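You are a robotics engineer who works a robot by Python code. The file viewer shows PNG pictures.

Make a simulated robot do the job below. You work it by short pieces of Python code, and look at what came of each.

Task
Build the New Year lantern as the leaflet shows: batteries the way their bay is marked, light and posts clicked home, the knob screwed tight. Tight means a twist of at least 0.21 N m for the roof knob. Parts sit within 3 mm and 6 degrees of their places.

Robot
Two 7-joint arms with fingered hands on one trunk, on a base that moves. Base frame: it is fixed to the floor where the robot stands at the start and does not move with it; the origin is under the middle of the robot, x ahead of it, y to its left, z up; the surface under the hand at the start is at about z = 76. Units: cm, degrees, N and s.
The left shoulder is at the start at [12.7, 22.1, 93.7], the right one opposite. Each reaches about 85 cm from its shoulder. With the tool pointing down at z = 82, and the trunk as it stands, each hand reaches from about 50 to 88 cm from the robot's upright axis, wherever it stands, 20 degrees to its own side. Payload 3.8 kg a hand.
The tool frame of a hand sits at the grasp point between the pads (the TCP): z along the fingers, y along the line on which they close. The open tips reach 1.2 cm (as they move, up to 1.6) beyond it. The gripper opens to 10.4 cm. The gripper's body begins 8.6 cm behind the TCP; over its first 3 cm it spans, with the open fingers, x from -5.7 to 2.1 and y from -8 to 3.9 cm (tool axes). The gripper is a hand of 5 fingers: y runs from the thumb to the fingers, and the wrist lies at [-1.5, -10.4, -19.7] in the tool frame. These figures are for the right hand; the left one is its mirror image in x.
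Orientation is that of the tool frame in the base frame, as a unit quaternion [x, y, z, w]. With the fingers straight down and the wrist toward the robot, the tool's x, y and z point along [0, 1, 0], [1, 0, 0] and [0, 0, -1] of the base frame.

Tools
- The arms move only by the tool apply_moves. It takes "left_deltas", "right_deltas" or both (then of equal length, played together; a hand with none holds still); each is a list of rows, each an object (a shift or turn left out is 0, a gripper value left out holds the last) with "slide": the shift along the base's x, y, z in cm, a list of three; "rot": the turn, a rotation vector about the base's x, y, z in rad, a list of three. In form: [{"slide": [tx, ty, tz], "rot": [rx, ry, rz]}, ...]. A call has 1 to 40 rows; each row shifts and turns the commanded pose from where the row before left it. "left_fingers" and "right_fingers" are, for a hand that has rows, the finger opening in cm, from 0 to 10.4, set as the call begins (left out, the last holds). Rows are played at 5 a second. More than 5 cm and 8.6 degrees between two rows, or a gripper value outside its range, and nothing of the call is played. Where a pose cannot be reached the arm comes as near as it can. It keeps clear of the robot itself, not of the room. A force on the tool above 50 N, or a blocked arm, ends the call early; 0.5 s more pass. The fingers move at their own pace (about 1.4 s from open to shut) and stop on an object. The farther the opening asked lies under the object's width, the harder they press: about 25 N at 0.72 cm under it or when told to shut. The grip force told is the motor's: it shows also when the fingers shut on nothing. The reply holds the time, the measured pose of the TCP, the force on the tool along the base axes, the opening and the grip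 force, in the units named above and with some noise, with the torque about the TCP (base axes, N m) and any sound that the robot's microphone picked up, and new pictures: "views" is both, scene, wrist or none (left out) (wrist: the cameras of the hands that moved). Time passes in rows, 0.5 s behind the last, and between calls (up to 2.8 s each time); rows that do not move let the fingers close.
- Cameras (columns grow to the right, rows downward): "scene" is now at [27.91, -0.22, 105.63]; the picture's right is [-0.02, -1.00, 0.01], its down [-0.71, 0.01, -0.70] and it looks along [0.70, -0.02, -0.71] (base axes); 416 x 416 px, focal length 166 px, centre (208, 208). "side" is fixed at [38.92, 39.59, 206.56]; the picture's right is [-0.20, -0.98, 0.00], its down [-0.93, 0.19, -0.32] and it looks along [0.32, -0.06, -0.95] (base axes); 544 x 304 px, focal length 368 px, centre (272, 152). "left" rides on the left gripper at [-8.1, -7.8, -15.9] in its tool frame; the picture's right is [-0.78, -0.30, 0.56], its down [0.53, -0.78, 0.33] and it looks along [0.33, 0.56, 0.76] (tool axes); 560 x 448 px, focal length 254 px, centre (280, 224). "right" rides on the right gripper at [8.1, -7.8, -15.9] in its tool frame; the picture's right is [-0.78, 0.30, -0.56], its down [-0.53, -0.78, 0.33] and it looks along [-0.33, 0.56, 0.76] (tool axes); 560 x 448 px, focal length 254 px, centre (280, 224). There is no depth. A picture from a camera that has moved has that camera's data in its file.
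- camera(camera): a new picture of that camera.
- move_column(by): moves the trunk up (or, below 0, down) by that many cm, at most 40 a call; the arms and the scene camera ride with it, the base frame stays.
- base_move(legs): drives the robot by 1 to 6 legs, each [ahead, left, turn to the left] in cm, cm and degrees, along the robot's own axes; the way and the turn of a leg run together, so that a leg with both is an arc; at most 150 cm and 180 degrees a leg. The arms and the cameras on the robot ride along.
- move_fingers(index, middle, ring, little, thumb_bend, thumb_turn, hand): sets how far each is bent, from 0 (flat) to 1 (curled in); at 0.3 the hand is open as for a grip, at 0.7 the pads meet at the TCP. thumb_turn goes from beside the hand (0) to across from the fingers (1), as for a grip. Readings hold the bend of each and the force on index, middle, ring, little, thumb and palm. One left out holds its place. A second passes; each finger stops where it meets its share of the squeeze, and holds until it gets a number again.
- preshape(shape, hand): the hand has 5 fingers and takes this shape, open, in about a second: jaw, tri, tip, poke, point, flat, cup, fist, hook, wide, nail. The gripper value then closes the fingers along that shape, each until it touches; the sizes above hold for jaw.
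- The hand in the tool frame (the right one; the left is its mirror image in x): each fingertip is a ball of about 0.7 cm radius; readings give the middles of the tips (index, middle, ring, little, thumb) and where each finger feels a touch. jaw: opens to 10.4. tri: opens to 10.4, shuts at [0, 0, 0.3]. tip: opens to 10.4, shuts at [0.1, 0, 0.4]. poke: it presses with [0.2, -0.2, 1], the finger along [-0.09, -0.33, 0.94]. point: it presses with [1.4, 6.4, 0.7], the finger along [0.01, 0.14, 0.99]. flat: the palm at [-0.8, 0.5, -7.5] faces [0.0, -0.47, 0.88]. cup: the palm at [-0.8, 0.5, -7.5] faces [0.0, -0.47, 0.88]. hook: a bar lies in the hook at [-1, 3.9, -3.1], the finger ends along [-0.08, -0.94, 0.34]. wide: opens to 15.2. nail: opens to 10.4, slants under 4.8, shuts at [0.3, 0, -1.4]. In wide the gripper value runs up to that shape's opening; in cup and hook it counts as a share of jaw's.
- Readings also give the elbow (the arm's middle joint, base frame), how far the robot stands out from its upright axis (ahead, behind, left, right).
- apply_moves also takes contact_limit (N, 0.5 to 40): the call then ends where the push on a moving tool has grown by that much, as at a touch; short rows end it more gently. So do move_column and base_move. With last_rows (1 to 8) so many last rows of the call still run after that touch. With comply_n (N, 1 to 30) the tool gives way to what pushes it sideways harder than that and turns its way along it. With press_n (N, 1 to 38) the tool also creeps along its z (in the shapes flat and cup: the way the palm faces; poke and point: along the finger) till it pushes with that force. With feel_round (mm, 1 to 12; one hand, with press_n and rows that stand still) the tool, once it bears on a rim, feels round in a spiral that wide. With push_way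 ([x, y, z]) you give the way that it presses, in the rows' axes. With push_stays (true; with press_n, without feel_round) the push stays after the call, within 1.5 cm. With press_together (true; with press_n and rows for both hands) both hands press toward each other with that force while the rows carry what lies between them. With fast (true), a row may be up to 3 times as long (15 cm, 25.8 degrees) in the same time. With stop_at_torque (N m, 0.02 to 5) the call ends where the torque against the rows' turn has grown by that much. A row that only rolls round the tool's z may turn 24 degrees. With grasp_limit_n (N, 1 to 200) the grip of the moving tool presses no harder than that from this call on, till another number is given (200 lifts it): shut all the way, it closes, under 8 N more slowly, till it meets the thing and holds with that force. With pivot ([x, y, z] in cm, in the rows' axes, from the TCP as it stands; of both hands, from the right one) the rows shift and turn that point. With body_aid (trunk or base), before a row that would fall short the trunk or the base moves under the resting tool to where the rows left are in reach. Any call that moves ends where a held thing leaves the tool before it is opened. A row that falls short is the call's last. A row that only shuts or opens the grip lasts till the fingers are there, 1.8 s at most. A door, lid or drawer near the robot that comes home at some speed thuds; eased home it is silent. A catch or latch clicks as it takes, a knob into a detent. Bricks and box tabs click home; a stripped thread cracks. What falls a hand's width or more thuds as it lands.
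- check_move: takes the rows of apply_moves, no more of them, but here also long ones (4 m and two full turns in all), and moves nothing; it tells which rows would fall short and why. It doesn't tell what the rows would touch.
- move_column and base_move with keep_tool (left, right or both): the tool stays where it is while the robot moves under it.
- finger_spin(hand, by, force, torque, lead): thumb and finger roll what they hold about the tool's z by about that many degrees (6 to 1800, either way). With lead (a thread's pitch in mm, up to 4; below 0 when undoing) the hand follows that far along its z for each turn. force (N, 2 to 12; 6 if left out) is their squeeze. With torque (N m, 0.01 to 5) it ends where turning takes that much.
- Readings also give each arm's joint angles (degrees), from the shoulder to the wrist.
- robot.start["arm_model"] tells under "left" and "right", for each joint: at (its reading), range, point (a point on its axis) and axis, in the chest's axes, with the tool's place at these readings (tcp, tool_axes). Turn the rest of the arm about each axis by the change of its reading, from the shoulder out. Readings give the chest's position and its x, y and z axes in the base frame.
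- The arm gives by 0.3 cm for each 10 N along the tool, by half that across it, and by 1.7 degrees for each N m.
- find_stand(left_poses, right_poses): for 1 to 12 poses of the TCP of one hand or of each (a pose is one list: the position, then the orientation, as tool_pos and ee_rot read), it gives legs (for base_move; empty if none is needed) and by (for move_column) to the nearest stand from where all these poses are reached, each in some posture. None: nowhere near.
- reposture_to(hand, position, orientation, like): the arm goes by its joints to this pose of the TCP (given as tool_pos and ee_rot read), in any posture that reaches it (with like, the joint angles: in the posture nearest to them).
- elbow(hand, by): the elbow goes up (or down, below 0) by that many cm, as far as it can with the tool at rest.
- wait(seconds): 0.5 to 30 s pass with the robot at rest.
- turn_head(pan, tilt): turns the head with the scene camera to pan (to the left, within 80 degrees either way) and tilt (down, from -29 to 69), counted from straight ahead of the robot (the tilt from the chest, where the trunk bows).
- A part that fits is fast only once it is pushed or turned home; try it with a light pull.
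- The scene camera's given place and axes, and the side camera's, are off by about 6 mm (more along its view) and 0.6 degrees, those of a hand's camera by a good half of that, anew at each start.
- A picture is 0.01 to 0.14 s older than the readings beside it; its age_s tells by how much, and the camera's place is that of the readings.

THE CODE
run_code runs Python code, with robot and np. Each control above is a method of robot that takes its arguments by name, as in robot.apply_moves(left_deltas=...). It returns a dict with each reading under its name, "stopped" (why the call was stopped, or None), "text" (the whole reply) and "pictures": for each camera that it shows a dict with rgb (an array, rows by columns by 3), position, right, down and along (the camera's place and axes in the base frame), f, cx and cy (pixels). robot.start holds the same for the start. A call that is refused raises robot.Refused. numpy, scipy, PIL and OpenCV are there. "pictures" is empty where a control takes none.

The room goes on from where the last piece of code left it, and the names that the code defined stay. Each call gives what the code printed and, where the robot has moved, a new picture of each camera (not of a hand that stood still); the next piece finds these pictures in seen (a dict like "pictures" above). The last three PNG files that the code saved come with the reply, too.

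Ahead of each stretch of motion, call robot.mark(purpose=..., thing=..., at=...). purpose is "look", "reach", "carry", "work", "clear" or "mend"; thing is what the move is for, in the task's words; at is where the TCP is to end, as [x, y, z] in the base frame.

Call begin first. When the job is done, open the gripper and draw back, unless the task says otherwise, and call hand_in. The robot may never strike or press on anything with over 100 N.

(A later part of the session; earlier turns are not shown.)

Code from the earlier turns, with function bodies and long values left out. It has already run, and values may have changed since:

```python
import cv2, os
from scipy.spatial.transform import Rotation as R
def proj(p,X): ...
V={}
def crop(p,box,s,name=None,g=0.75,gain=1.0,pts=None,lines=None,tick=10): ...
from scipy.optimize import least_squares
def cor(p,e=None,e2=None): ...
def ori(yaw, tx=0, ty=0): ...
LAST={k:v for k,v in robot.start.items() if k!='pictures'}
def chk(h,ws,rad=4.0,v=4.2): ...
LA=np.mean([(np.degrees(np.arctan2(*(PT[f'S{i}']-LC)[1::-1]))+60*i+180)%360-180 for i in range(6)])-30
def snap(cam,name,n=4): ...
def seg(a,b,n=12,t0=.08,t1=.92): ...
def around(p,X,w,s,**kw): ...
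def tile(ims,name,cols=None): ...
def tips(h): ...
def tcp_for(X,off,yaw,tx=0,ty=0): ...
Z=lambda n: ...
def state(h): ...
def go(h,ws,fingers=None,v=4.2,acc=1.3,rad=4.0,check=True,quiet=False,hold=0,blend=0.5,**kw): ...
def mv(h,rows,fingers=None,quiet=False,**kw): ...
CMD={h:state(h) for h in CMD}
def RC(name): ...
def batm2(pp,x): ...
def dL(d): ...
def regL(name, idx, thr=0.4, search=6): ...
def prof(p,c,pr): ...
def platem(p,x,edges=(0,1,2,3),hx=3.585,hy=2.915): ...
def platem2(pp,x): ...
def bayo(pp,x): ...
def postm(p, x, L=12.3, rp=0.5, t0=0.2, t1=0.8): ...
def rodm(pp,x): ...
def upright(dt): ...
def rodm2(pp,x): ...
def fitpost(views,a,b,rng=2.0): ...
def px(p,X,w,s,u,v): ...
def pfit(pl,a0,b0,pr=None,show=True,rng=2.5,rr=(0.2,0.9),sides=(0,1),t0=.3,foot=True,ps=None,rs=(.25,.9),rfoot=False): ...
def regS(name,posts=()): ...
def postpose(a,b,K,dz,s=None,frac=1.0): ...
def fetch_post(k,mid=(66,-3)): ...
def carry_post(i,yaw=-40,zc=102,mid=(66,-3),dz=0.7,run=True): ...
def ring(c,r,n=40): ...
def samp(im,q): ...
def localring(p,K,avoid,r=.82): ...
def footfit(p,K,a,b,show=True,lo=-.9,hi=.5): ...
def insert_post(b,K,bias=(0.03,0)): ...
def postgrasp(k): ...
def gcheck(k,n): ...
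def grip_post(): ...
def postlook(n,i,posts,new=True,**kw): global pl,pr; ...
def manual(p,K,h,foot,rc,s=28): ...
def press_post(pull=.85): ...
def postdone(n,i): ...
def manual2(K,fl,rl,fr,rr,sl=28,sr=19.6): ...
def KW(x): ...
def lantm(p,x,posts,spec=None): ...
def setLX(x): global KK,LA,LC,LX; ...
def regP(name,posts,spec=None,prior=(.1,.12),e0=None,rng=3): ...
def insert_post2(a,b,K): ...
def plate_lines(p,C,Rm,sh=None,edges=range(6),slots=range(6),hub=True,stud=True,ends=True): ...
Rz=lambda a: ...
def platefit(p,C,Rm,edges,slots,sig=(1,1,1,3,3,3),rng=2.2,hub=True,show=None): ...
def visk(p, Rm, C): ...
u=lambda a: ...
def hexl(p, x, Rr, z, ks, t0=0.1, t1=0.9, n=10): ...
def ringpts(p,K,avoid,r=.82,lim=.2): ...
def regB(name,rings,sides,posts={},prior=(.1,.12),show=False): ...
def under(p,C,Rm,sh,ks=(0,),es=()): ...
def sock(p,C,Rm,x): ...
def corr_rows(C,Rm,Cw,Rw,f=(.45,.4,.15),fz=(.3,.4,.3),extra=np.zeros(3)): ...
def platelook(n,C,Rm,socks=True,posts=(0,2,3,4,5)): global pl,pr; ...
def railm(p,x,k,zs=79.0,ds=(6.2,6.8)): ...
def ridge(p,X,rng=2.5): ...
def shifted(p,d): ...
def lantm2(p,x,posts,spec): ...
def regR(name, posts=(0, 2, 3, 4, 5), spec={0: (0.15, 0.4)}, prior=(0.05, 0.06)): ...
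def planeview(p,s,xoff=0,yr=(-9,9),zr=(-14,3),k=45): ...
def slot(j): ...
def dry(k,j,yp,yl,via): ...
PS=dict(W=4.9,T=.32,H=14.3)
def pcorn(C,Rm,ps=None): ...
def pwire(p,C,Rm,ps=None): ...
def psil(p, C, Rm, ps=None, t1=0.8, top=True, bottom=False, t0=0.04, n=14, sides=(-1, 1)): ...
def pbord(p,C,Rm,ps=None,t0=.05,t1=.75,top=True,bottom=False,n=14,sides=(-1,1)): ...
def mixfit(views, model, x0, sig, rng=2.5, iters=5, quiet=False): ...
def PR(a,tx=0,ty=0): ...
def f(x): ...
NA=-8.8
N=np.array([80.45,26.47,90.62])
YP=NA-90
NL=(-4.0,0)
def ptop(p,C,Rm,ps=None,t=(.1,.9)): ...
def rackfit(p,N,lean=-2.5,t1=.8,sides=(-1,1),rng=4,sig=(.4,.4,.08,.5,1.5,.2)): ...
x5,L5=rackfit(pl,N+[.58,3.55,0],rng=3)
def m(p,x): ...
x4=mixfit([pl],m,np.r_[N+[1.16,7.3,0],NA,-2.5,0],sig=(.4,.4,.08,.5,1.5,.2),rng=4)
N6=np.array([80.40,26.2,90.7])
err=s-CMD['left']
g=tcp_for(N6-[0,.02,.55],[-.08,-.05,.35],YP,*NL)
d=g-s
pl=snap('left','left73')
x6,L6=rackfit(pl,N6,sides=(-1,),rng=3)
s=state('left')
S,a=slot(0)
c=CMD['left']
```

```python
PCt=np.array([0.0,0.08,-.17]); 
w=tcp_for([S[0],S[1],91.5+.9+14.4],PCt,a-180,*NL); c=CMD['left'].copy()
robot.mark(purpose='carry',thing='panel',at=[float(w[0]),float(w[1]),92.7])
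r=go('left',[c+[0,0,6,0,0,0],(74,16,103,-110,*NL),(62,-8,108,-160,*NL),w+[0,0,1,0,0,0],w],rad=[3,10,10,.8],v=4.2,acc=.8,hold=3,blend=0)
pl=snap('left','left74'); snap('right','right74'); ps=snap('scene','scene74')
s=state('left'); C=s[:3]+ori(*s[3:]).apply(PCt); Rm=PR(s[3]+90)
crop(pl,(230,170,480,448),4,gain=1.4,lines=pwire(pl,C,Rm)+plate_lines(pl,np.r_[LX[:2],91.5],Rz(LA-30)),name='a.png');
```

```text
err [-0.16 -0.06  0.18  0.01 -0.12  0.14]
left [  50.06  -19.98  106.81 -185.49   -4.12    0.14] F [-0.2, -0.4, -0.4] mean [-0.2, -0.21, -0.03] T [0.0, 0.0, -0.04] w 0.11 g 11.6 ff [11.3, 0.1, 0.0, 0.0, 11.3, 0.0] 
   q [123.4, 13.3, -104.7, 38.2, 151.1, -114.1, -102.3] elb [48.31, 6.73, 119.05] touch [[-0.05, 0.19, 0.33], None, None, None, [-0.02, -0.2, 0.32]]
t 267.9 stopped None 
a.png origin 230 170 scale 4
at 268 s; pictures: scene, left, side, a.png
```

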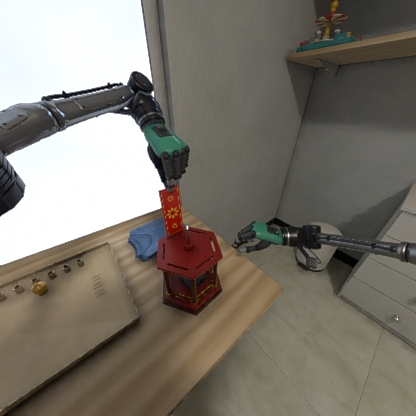

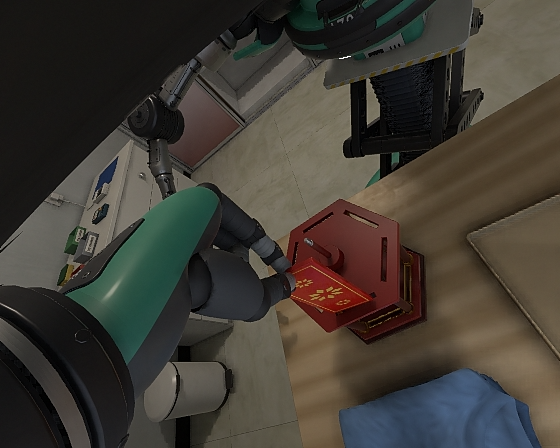

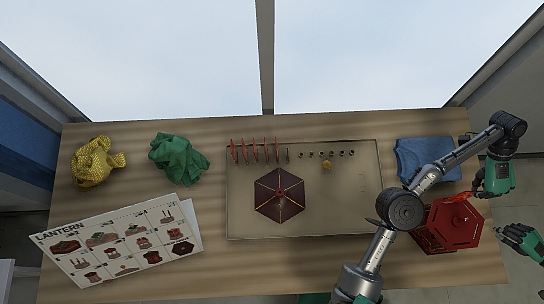

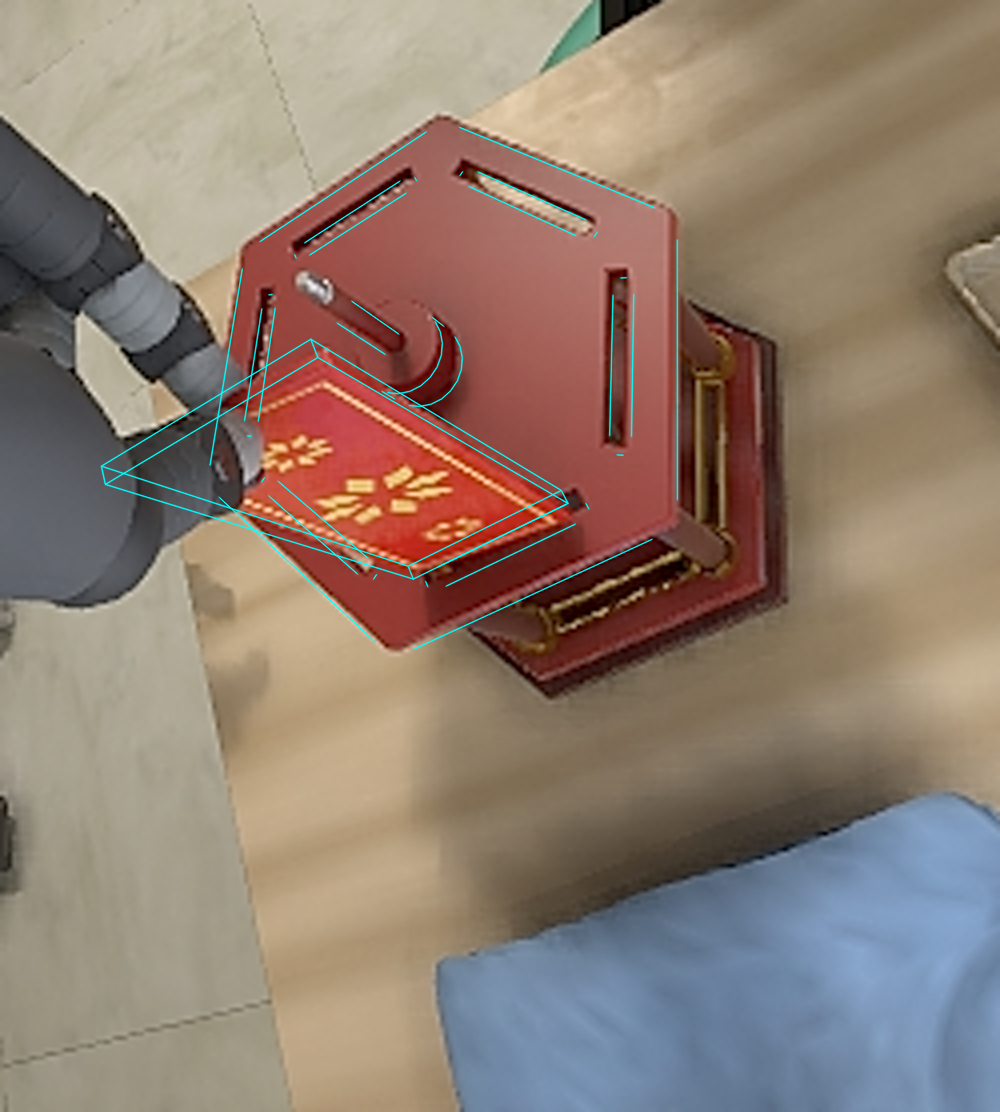

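```python
ZP=91.5
def lant_lines(p,slots,edges,rails=(),hub=False):
    # sides j (between post j and j+1): normal at LA-60j ; plate index k=(−j)%6 with Rz(LA-30)
    C=np.r_[LX[:2],ZP]; Rm=Rz(LX[2]-30)
    E=plate_lines(p,C,Rm,None,[(-j)%6 for j in edges],[(-j)%6 for j in slots],hub=hub,stud=False)
    Rg=[proj(p,X) for j in rails for X in railm(p,LX,j,ds=(6.075,6.9))]
    return E,Rg
def regLan(name,slots,edges,rails=(),sig=(.3,.3,.3,.15,.15,.15,.5),rng=3.5,hub=False,x0=None):
    p0=cor(V[name]); c=np.r_[LX[:2],88.]
    def pp(x):
        Rr=R.from_rotvec(np.radians([x[3],x[4],x[5]]))*Rz(x[6]); q=dict(p0); q['position']=c+Rr.apply(p0['position']-c)+x[:3]
        for k in ('right','down','along'): q[k]=Rr.apply(p0[k])
        return q
    x=mixfit([p0],lambda p,x:lant_lines(pp(x),slots,edges,rails,hub),np.zeros(7) if x0 is None else x0,sig,rng=rng); q=pp(x); q['x']=x; return q
pl=regLan('left74',[5,4,3],[5,4,3,0],[5,0],sig=(.3,.3,.1,.15,.15,.01,.5))
psr=regLan('scene74',[1,2,3,4],[1,2,3,4],sig=(.3,.3,.1,.15,.15,.01,.3),rng=2)
def panm(p,x,ps=None):
    ps=dict(PS); ps['H']=x[6]; C=x[:3]; Rm=PR(*x[3:6])
    if p['cam']=='left':
        c=pcorn(C,Rm,ps); v=Rm.inv().apply(p['position']-C); i=1 if v[0]>0 else -1; j=1 if v[1]>0 else -1
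        E=psil(p,C,Rm,ps,t0=.03,t1=.95,top=False,bottom=True,sides=(i,))+psil(p,C,Rm,ps,t0=.45,t1=.95,top=False,sides=(-i,),n=8)+[proj(p,seg(c[i,-j,0],c[-i,-j,0],6,.04,.36))]
        Rg=pbord(p,C,Rm,ps,t0=.03,t1=.97,top=False,bottom=True,sides=(i,),n=20)+pbord(p,C,Rm,ps,t0=.42,t1=.97,top=False,sides=(-i,),n=12)
        P=lambda a:C+Rm.apply([a*ps['bx'],j*ps['T']/2,-ps['bz']]); Rg+=[proj(p,seg(P(i),P(-i),6,.05,.32))]
        return E,Rg
    return psil(p,C,Rm,ps,t0=.12,t1=.9,top=False,bottom=False),[]
s=state('left'); C=s[:3]+ori(*s[3:]).apply(PCt)+pl['x'][:3]
# start from the border corners
Q=np.array([[323,382],[555,521],[413,567]])/4+[230,170]
def f(x):
    Rm=PR(*x[3:6]); v=Rm.inv().apply(pl['position']-x[:3]); i=1 if v[0]>0 else -1; j=1 if v[1]>0 else -1
    X=[x[:3]+Rm.apply([a*2.17,j*.2,-z]) for a,z in ((i,.45),(i,x[6]-.45),(-i,x[6]-.45))]
    return np.r_[(proj(pl,np.array(X))-Q).ravel()/.3,(x[:3]-C)/.15,(x[3]-s[3]-90)/2,(x[6]-14.4)/.2]
s0=least_squares(f,np.r_[C,s[3]+90,0,0,14.4]); print(s0.x,s0.fun.round(1))
x=mixfit([pl,psr],panm,s0.x,sig=[.2,.2,.15,3,3,3,.2],rng=2)
def report(x,j):
    S,a=slot(j); Rm=PR(*x[3:6]); b=x[:3]+Rm.apply([0,0,-x[6]]); Rs=Rz(a).inv()
    print('side',j,'foot (out,along,z)',Rs.apply(b-S),'top',Rs.apply(x[:3]-S),'yaw err',((x[3]-a)%180-90).round(2))
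report(x,0)
tile([crop(pl,(270,190,440,350),5.5,gain=1.4,lines=sum(panm(pl,x),[])+sum(lant_lines(pl,[5,4,3,0],[5,4,3,0],[5,0]),[])),around(psr,[47,-19,96],50,8.8,gain=1.3,lines=sum(panm(psr,x),[])+lant_lines(psr,range(6),range(6))[0])],'a.png')
```

```text
fit [ 0.19 -0.08 -0.18 -0.11  0.21 -0.   -0.04] med 0.21 n 128
fit [-0.12  0.1   0.   -0.01 -0.    0.    0.01] med 0.1 n 105
[  50.25  -19.82  106.8  -102.19    0.55   -1.04   14.3 ] [-0.1  0.  -1.1 -0.3  1.1  0.5  0.4  1.5 -0.  -3.3 -0.5]
fit [  50.18  -19.86  106.65 -102.76    0.61   -1.05   14.41] med 0.15 n 100
side 0 foot (out,along,z) [ 0.14 -0.22 92.25] top [  0.02   0.06 106.65] yaw err -7.26
at 268 s; pictures: a.png
```

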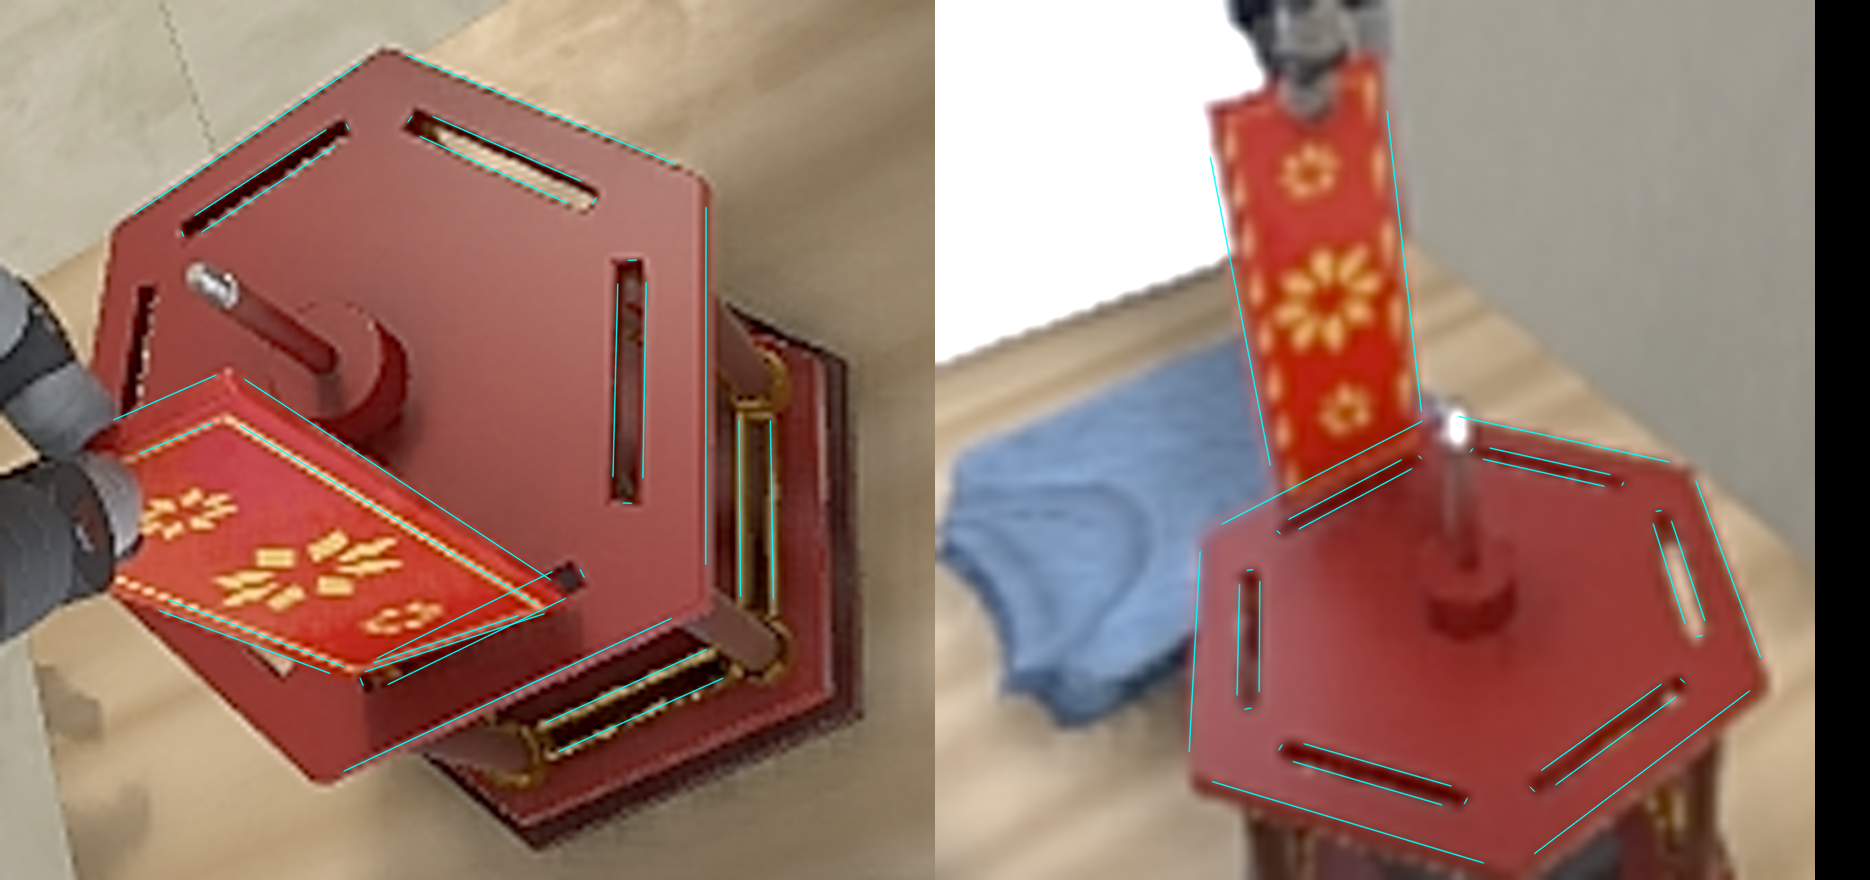

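```python
PS['H']=14.4
def pan_align(x,j,zfoot,f=(.3,.35,.25,.1),fz=(.1,.25,.35,.3),bias=(0,0)):
    S,a=slot(j); Rm=PR(*x[3:6]); e=(x[3]-a)%180-90
    s=state('left'); off=pl['x'][:3]  # lantern frame minus reading
    foot=x[:3]+Rm.apply([0,0,-x[6]])-off
    tgt=np.r_[S[:2],zfoot]+Rz(a).apply([bias[0],bias[1],0])-off
    return corr_rows(foot,Rm,tgt,Rz(x[3]-e),f,fz)
rows=pan_align(x,0,91.85); 
print(robot.check_move(left_deltas=rows+[{'slide':[0,0,-1.]}]*14)['text'].split('\n')[0])
r=mv('left',rows+Z(2),contact_limit=2.5)
REG={0:dict(slots=[5,4,3],edges=[5,4,3,0],rails=[5,0])}
def panlook(n,j,x0,scene=True,show=True,rng=2.5,sig=(.2,.2,.12,2,2,2,.03),model=None):
    global pl,psr
    snap('left',f'left{n}'); snap('scene',f'scene{n}'); snap('right',f'right{n}')
    pl=regLan(f'left{n}',**REG[j],sig=(.3,.3,.15,.12,.12,.01,.5)); vs=[pl]
    if scene: psr=regLan(f'scene{n}',**SREG[j],sig=(.3,.3,.1,.15,.15,.01,.3),rng=2); vs.append(psr)
    md=model or panm
    x=mixfit(vs,md,x0,sig=sig,rng=rng); report(x,j)
    if show:
        ims=[around(pl,np.r_[slot(j)[0][:2],93],80,5.5,gain=1.4,lines=sum(md(pl,x),[])+sum(lant_lines(pl,**REG[j]),[]))]
        if scene: ims.append(around(psr,[45,-19,96],50,8.8,gain=1.3,lines=sum(md(psr,x),[])))
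        tile(ims,'a.png')
    return x
SREG={0:dict(slots=[1,2,3,4],edges=[1,2,3,4])}
S,a=slot(0)
x=panlook(75,0,np.r_[S[:2],91.85+14.4,a-90,0,0,14.4])
```

```text
rot [1.14 0.43 7.25] shift [-0.   -0.05 -0.4 ]
every row is in reach
left [  50.29  -20.11  106.38 -178.54   -4.53   -0.92] F [-0.4, 0.8, 0.7] mean [0.07, -0.33, -0.64] T [0.0, 0.01, 0.0] w 0.11 g 11.8 ff [11.4, 0.1, 0.0, 0.0, 11.3, 0.1] 
   q [122.9, 16.7, -101.3, 42.4, 149.3, -110.0, -94.7] elb [49.35, 7.73, 118.41] touch [[-0.16, 0.23, 0.37], None, None, None, [-0.2, -0.21, 0.3]]
t 269.3 stopped None 
fit [ 0.12 -0.1  -0.25 -0.06  0.1  -0.   -0.05] med 0.18 n 120
fit [-0.12  0.1   0.   -0.02 -0.01 -0.   -0.  ] med 0.1 n 103
fit [ 50.36 -19.95 106.15 -95.01   0.01   0.25  14.4 ] med 0.12 n 98
side 0 foot (out,along,z) [ 0.21  0.04 91.75] top [  0.21  -0.02 106.15] yaw err 0.49
at 269 s; pictures: scene, left, side, a.png
```

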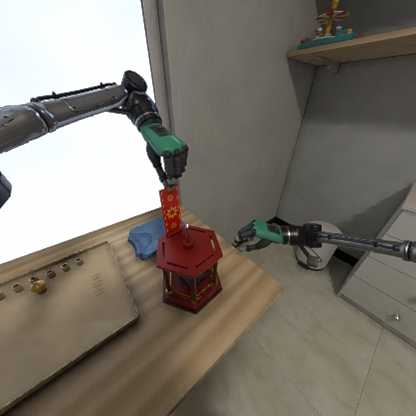

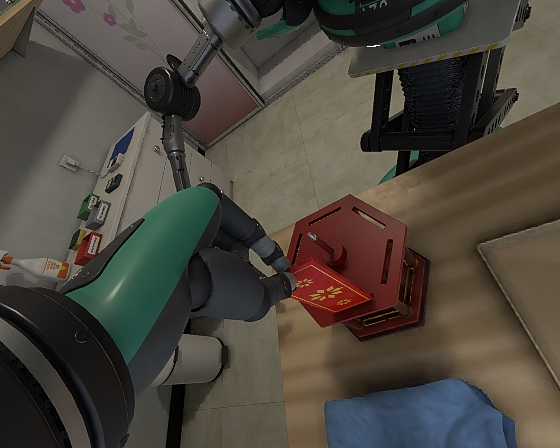

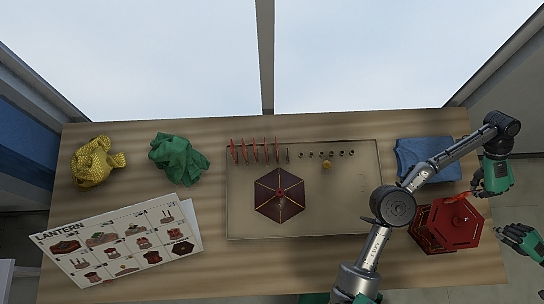

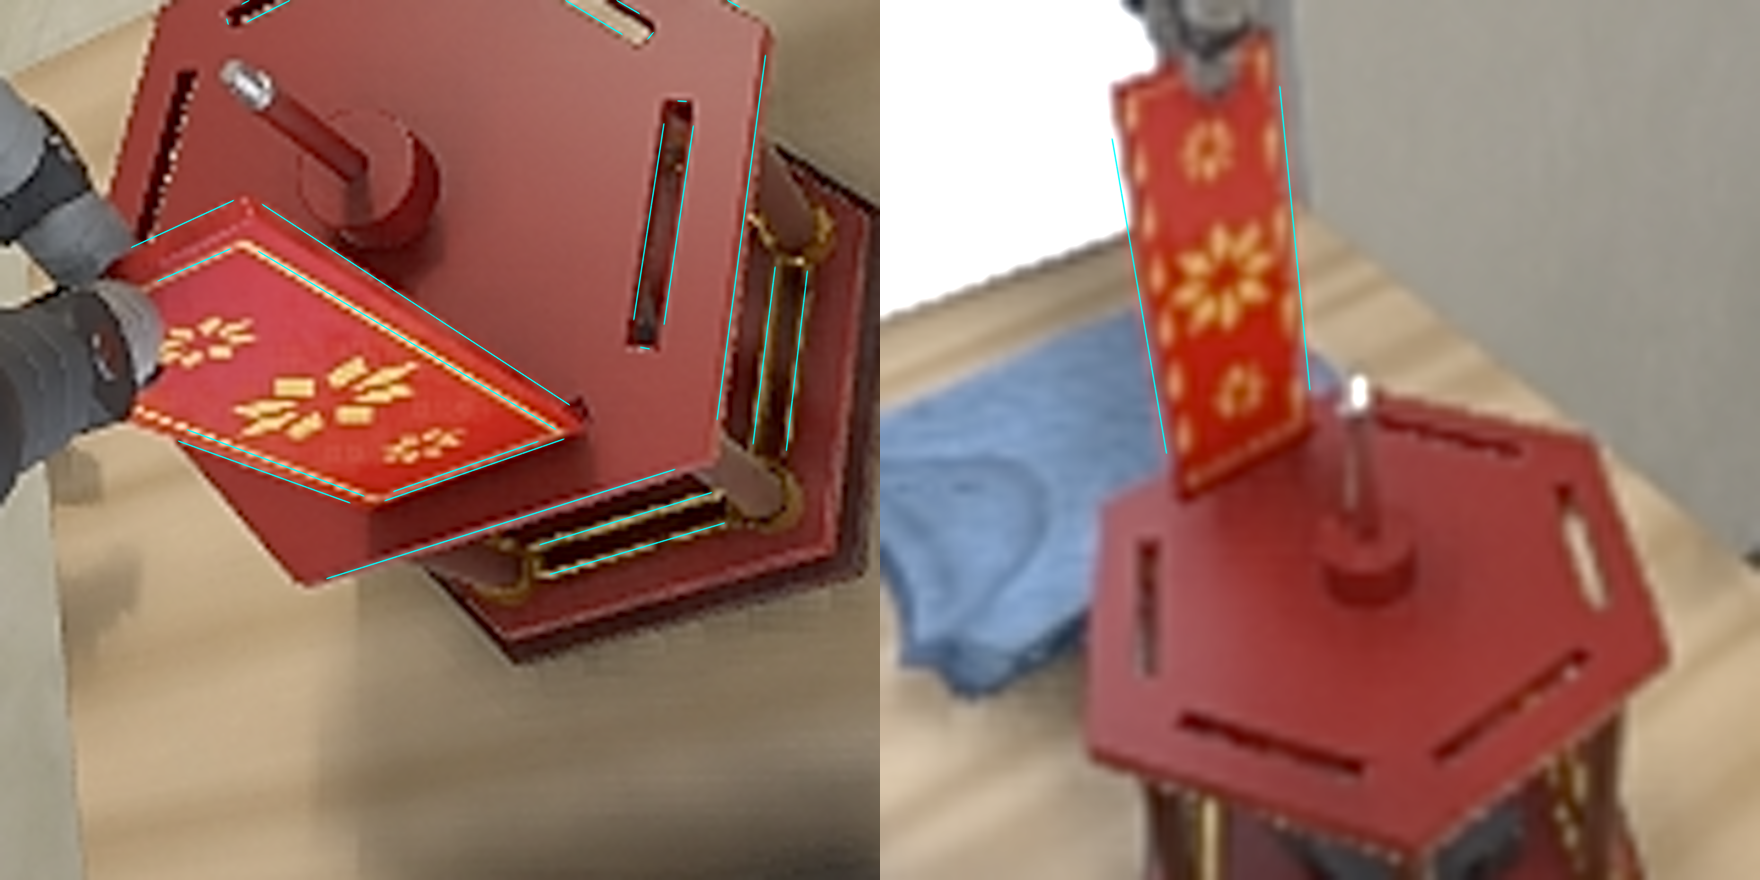

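```python
rows=pan_align(x,0,91.68,f=(.6,.4),fz=(.5,.5))
r=mv('left',rows+[[0,0,-.15],[0,0,-.25],[0,0,-.35],[0,0,-.45],[0,0,-.5]],contact_limit=2.5)
z=state('left')[2]-106.38+106.15
def panm_in(p,x):
    # the part above the plate only
    ps=dict(PS); ps['H']=x[6]; C=x[:3]; Rm=PR(*x[3:6]); tm=min(.95,(x[2]-ZP-.4)/x[6])
    if p['cam']=='left':
        c=pcorn(C,Rm,ps); v=Rm.inv().apply(p['position']-C); i=1 if v[0]>0 else -1; j=1 if v[1]>0 else -1
        E=psil(p,C,Rm,ps,t0=.03,t1=tm,top=False,sides=(i,))+[proj(p,seg(c[i,-j,0],c[-i,-j,0],6,.04,.36))]
        Rg=pbord(p,C,Rm,ps,t0=.03,t1=tm,top=False,sides=(i,),n=20)
        if tm>.55: Rg+=pbord(p,C,Rm,ps,t0=.42,t1=tm,top=False,sides=(-i,),n=12)
        P=lambda a:C+Rm.apply([a*ps['bx'],j*ps['T']/2,-ps['bz']]); Rg+=[proj(p,seg(P(i),P(-i),6,.05,.32))]
        return E,Rg
    return psil(p,C,Rm,ps,t0=.12,t1=tm-.05,top=False),[]
x=panlook(76,0,np.r_[S[:2],z,a-90,0,0,14.4],model=panm_in)
```

```text
rot [-0.25  0.03 -0.49] shift [-0.21  0.04 -0.07]
left [  50.06  -20.08  106.3  -178.56   -4.49   -0.91] F [0.3, -0.3, -0.9] mean None T [0.0, -0.02, 0.0] w 0.12 g 11.9 ff [11.6, 0.0, 0.0, 0.0, 11.6, 0.1] 
   q [122.8, 16.9, -100.9, 43.1, 149.0, -109.7, -94.4] elb [49.71, 8.11, 118.09] touch [[-0.11, 0.22, 0.29], None, None, None, [-0.05, -0.23, 0.32]]
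t 270.8 stopped stopped in row 5 (left hand): the force on the tool changed by as much as was asked; the commanded pose now lies on the row's line, as far along as the tool got 
fit [ 0.12 -0.2  -0.25 -0.07  0.08 -0.   -0.14] med 0.16 n 114
fit [-0.12  0.1   0.   -0.01 -0.01 -0.   -0.01] med 0.1 n 102
fit [ 50.1  -19.98 106.08 -95.04   0.13   0.13  14.4 ] med 0.1 n 81
side 0 foot (out,along,z) [-0.01 -0.04 91.68] top [ -0.05  -0.07 106.08] yaw err 0.46
at 271 s; pictures: scene, side, a.png
```

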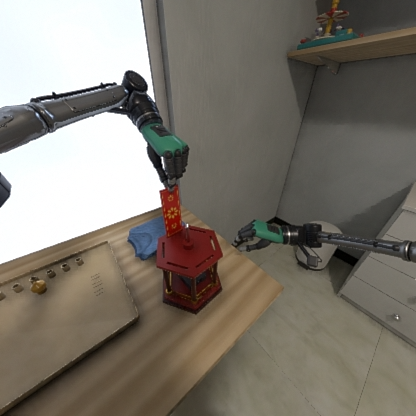

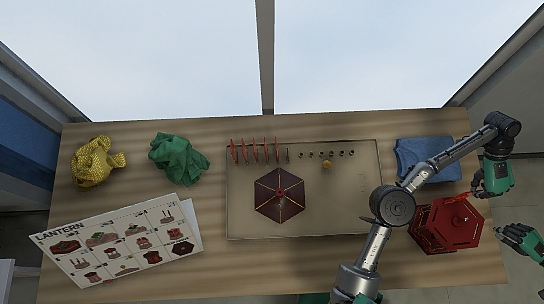

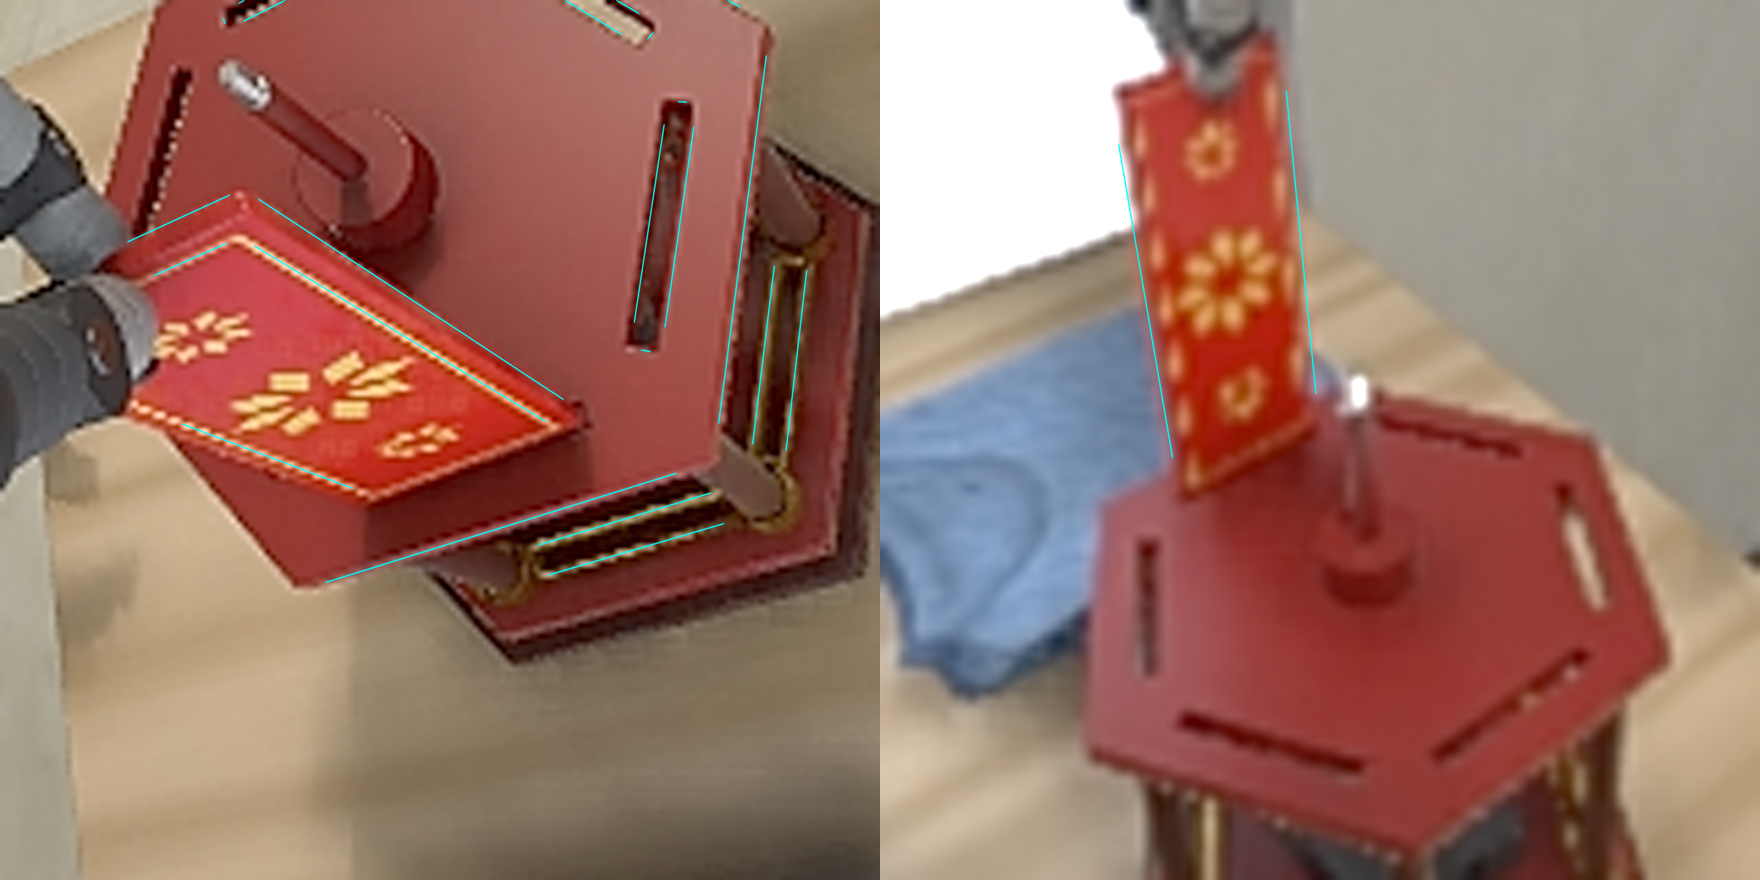

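```python
Sx=np.r_[S[:2],91.6]; x=mixfit([pl,psr],panm,x,sig=(.2,.2,.12,2,2,2,.3),rng=1.5); report(x,0)
sl=lambda p:[proj(p,np.array([np.r_[S[:2],ZP]+Rz(a).apply([i*.305,k*2.735,0]) for i,k in ((1,1),(1,-1),(-1,-1),(-1,1),(1,1))]))]
tile([around(pl,Sx,28,16,gain=2),around(pl,Sx,28,16,gain=2,lines=sl(pl)+pwire(pl,x[:3],PR(*x[3:6]))),around(psr,Sx,16,28,gain=1.8),around(psr,Sx,16,28,gain=1.8,lines=sl(psr)+pwire(psr,x[:3],PR(*x[3:6])))],'a.png',2)
```

```text
fit [ 50.09 -19.99 106.05 -94.85   0.25   0.26  14.47] med 0.1 n 99
side 0 foot (out,along,z) [ 0.01 -0.02 91.58] top [ -0.05  -0.09 106.05] yaw err 0.65
at 271 s; pictures: a.png
```

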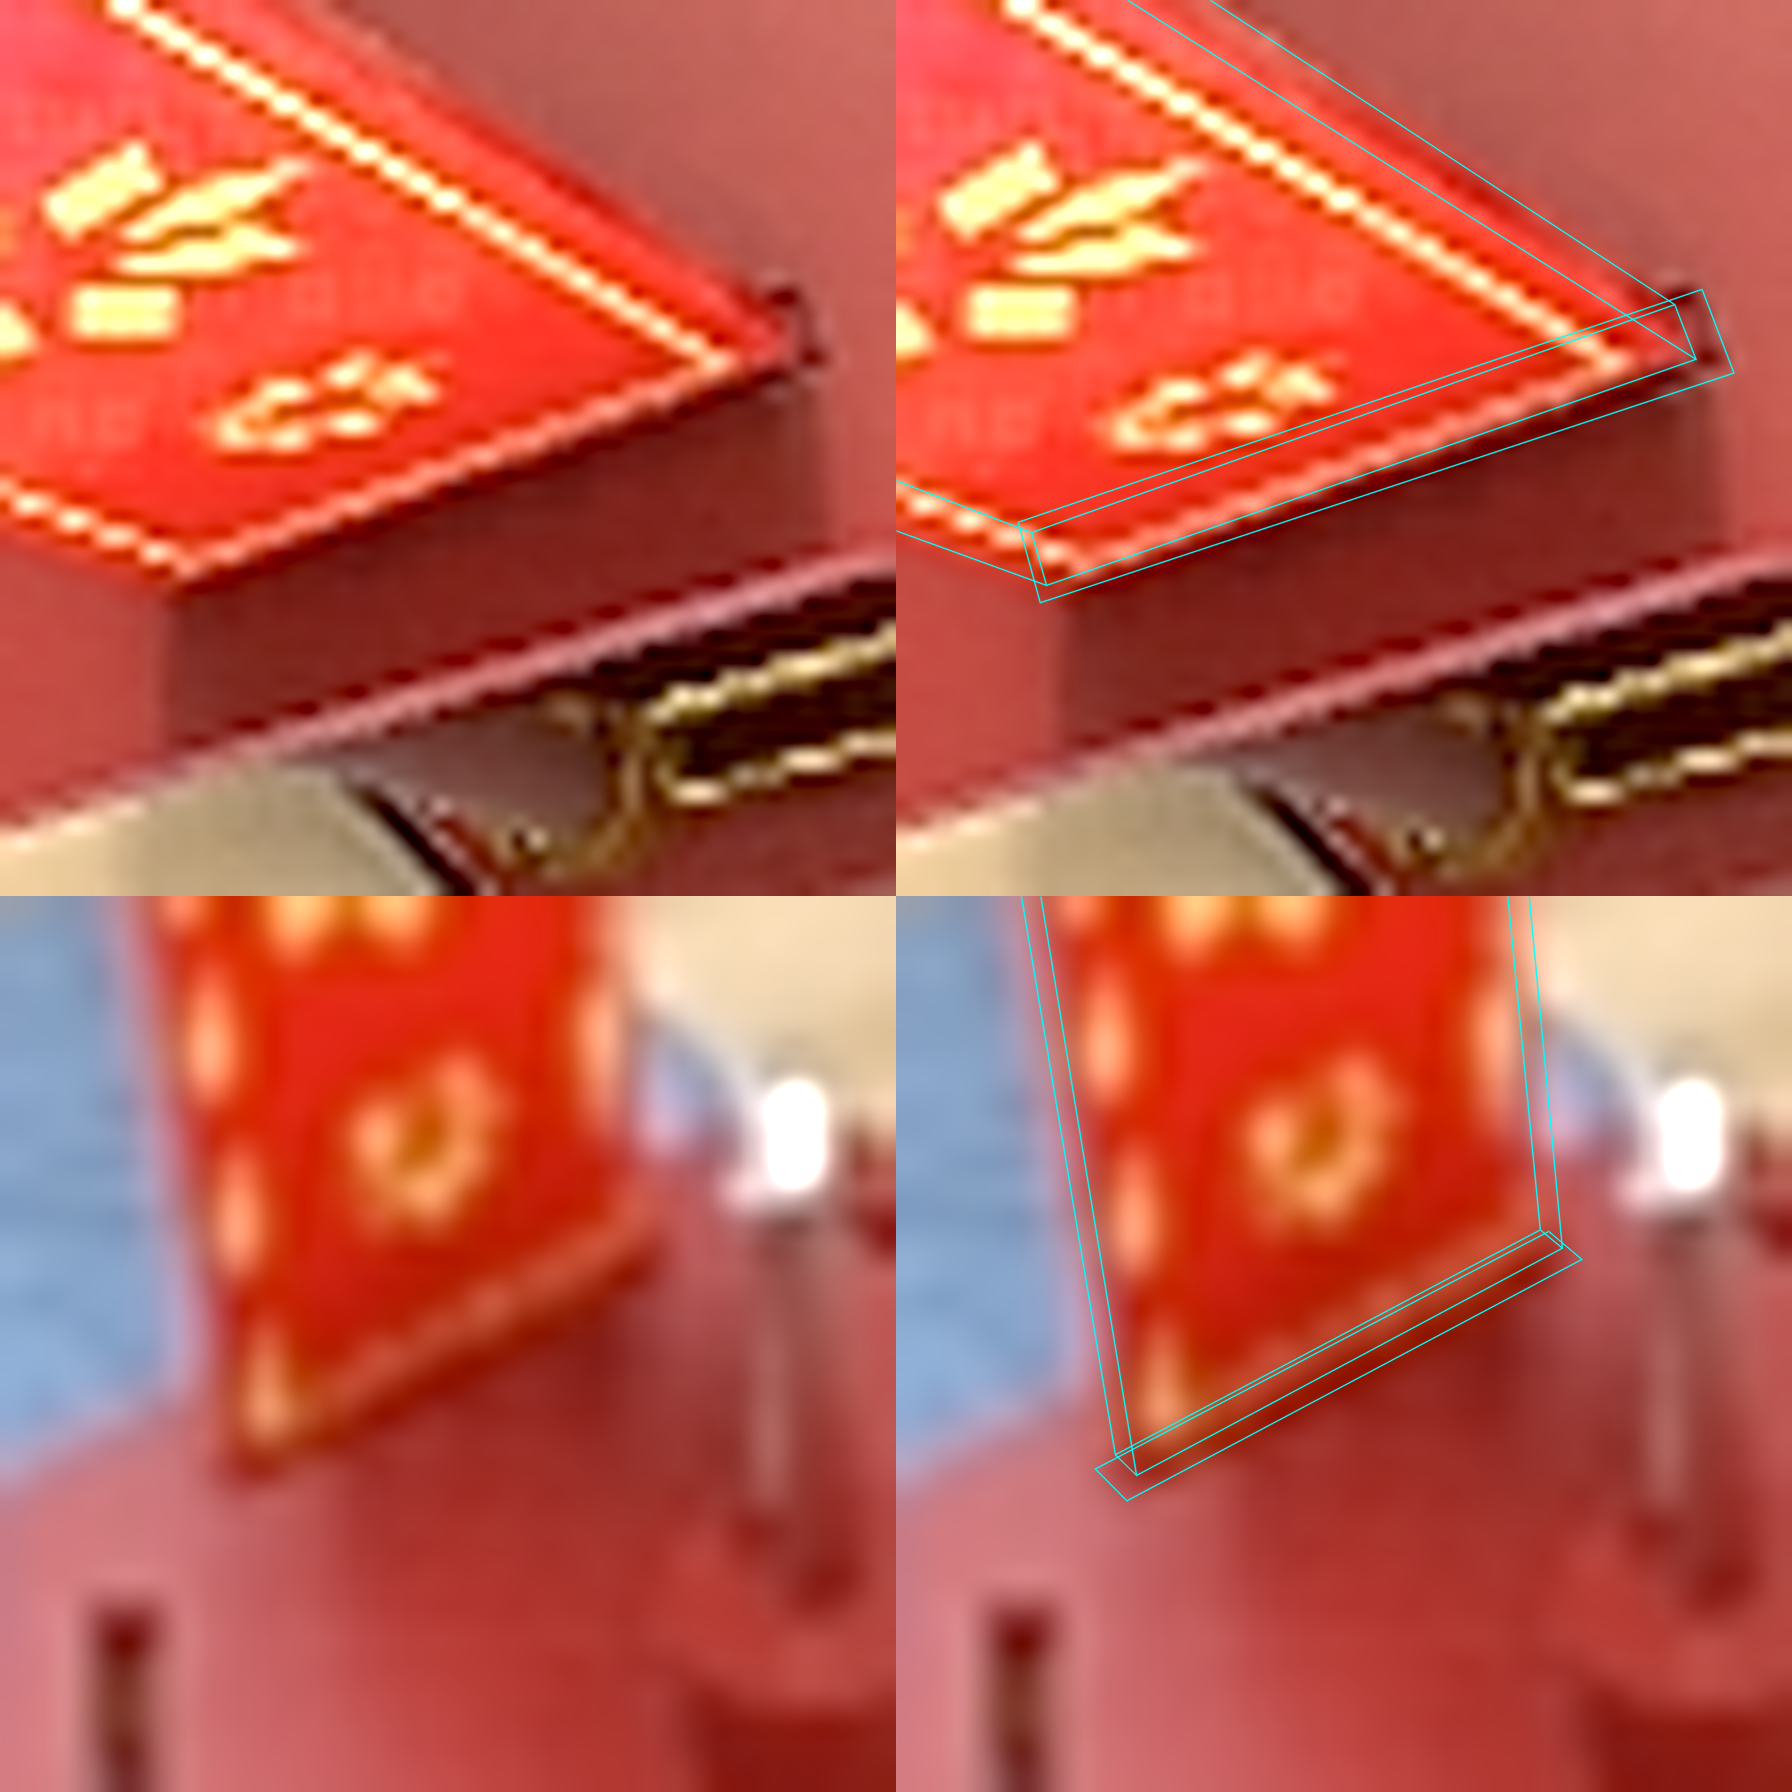

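```python
def rect(p,j,z=None,k=130,hw=(3.3,1.1),gain=1.5,ch=None,mark=True):
    S,a=slot(j); z=ZP if z is None else z
    aa,oo=np.meshgrid(np.arange(-hw[0],hw[0],1/k),np.arange(-hw[1],hw[1],1/k))
    X=Rz(a).apply(np.stack([oo,aa,0*aa],-1).reshape(-1,3))+np.r_[S[:2],z]; q=(proj(p,X).reshape(*aa.shape,2)-.5).astype(np.float32)
    im=cv2.remap(p['f32'].astype(np.float32),q[...,0],q[...,1],cv2.INTER_CUBIC); im=np.ascontiguousarray((255*np.clip(im*gain/255,0,1)**.8).astype(np.uint8))
    if mark:
        for o in (-.305,.305):
            for al in (-3.2,2.95): cv2.line(im,(int((al+hw[0])*k),int((o+hw[1])*k)),(int((al+.25+hw[0])*k),int((o+hw[1])*k)),(0,255,255),1)
        for al in (-2.735,2.735):
            for o in (-1.0,.6): cv2.line(im,(int((al+hw[0])*k),int((o+hw[1])*k)),(int((al+hw[0])*k),int((o+.4+hw[1])*k)),(0,255,255),1)
    return im
P_={n:regLan(f'left{n}',**REG[0],sig=(.3,.3,.15,.12,.12,.01,.5)) for n in (74,75,76)}
Q_={n:regLan(f'scene{n}',**SREG[0],sig=(.3,.3,.1,.15,.15,.01,.3),rng=2) for n in (74,75,76)}
tile([rect(P_[74],0),rect(Q_[74],0),rect(P_[75],0),rect(Q_[75],0),rect(P_[76],0),rect(Q_[76],0),rect(P_[76],5),rect(P_[76],4)],'a.png',2)
```

```text
fit [ 0.13 -0.08 -0.28 -0.05  0.12 -0.   -0.02] med 0.18 n 125
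fit [ 0.12 -0.1  -0.25 -0.06  0.1  -0.   -0.05] med 0.18 n 120
fit [ 0.12 -0.2  -0.25 -0.07  0.08 -0.   -0.14] med 0.16 n 114
fit [-0.12  0.1   0.   -0.01 -0.    0.    0.01] med 0.1 n 105
fit [-0.12  0.1   0.   -0.02 -0.01 -0.   -0.  ] med 0.1 n 103
fit [-0.12  0.1   0.   -0.01 -0.01 -0.   -0.01] med 0.1 n 102
at 271 s; pictures: a.png
```

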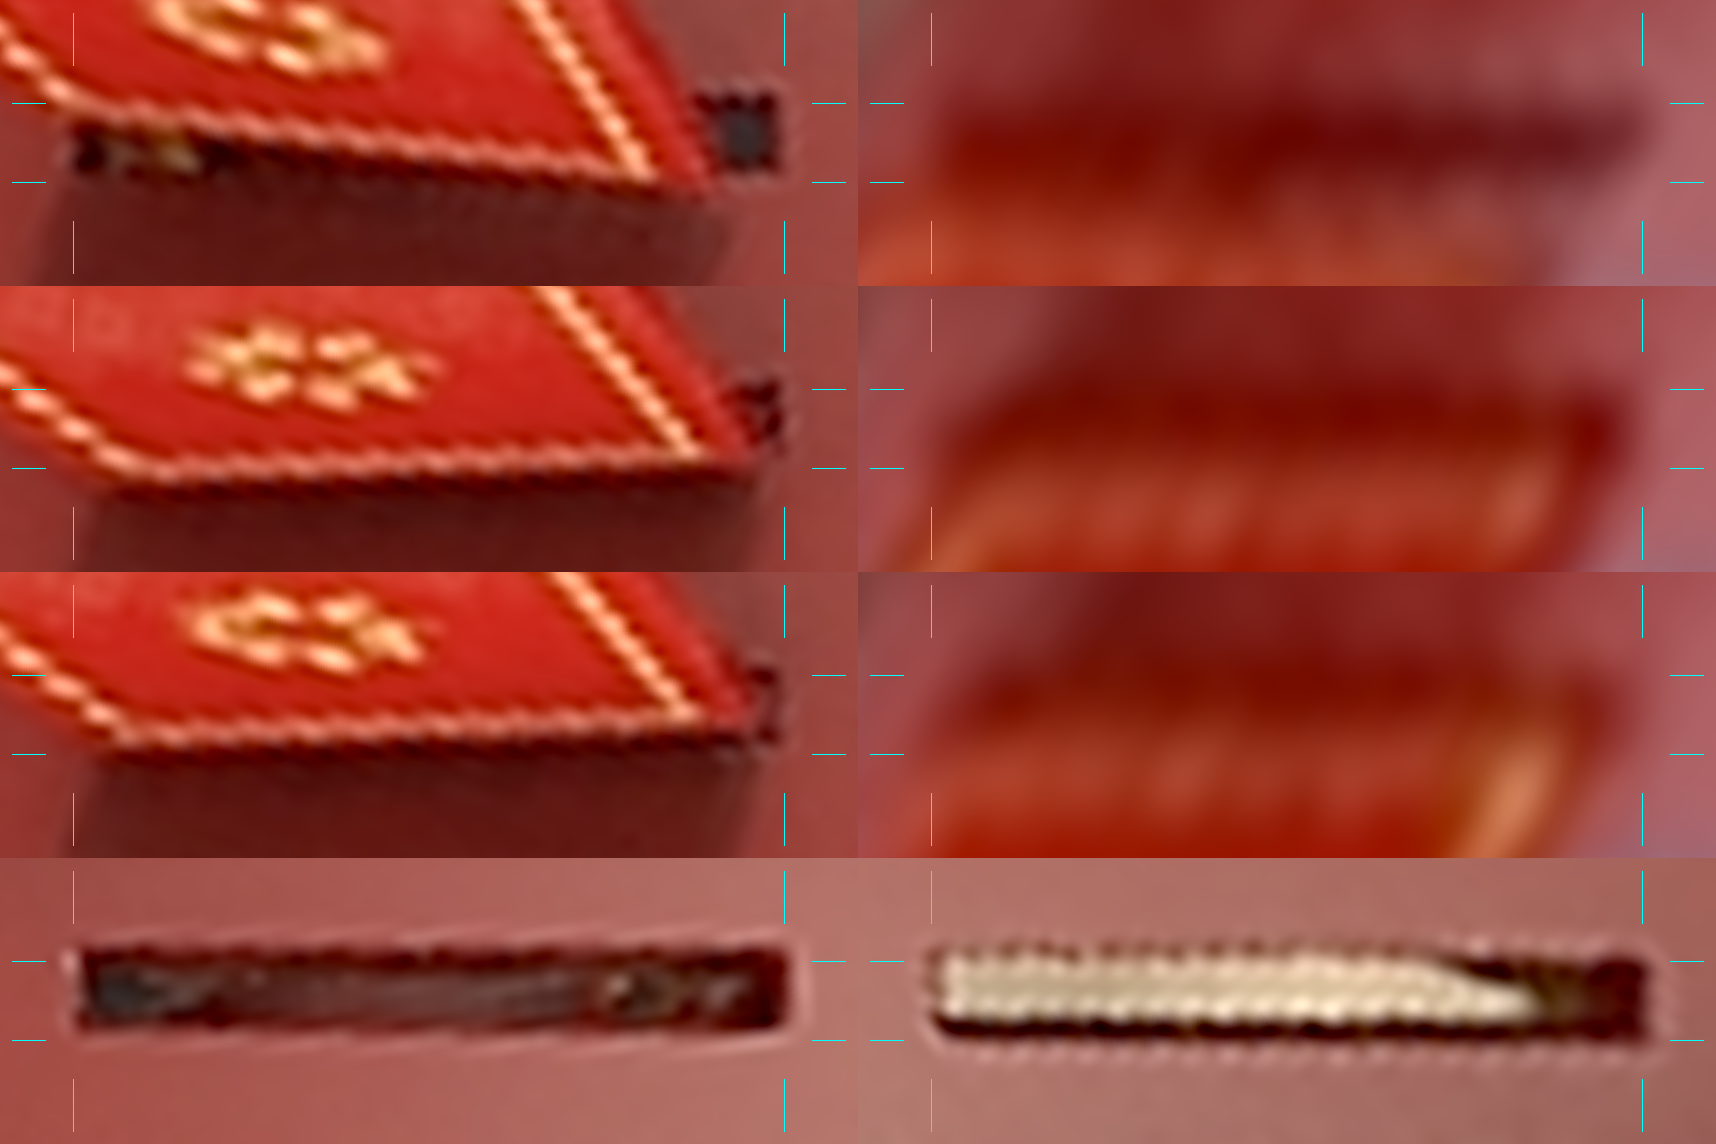

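```python
REG={0:dict(slots=[5,4,3,2],edges=[],rails=[5,0])}; SREG={0:dict(slots=[1,2,3,4,5],edges=[])}
pl=regLan('left76',**REG[0],sig=(.3,.3,.2,.12,.12,.01,.5)); psr=regLan('scene76',**SREG[0],sig=(.3,.3,.2,.15,.15,.01,.3),rng=2)
def panm(p,x,ps=None):
    ps=dict(ps or PS); ps['H']=x[6]; C=x[:3]; Rm=PR(*x[3:6])
    if p['cam']=='left':
        c=pcorn(C,Rm,ps); v=Rm.inv().apply(p['position']-C); i=1 if v[0]>0 else -1; j=1 if v[1]>0 else -1
        E=psil(p,C,Rm,ps,t0=.03,t1=.95,top=False,sides=(i,),n=8)+[proj(p,seg(c[i,-j,0],c[-i,-j,0],6,.04,.36))]
        Rg=pbord(p,C,Rm,ps,t0=.03,t1=.97,top=False,sides=(i,),n=20)+pbord(p,C,Rm,ps,t0=.42,t1=.95,top=False,sides=(-i,),n=14)
        P=lambda a,z:C+Rm.apply([a*ps['bx'],j*ps['T']/2,-z]); Rg+=[proj(p,seg(P(i,ps['bz']),P(-i,ps['bz']),8,.05,.32)),proj(p,seg(P(i,ps['H']-ps['bz']),P(-i,ps['H']-ps['bz']),28,.06,.94))]
        return E,Rg
    return psil(p,C,Rm,ps,t0=.12,t1=.9,top=False,bottom=False),[]
def mm(p,x):
    ps=dict(PS); ps.update(W=x[7],bx=x[8],bz=x[9]); return panm(p,x,ps)
x1=mixfit([pl,psr],mm,np.r_[x[:3],x[3]+1.5,x[4:7],5.15,2.17,.45],sig=(.2,.2,.12,3,2,2,.3,.2,.2,.1),rng=1.5); report(x1,0)
tile([around(pl,np.r_[S[:2],96],56,8,gain=1.3,lines=sum(mm(pl,x1),[])),np.vstack([rect(pl,0),rect(pl,5),rect(pl,4)])],'a.png')
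```

```text
fit [ 0.11 -0.2  -0.27 -0.08  0.09 -0.   -0.13] med 0.21 n 110
fit [-0.15  0.13  0.04 -0.    0.   -0.   -0.  ] med 0.1 n 95
fit [ 50.11 -19.96 106.03 -93.78   0.24   0.29  14.48   5.09   2.11   0.46] med 0.0 n 108
side 0 foot (out,along,z) [ 0.02  0.02 91.55] top [ -0.04  -0.06 106.03] yaw err 1.72
at 271 s; pictures: a.png
```

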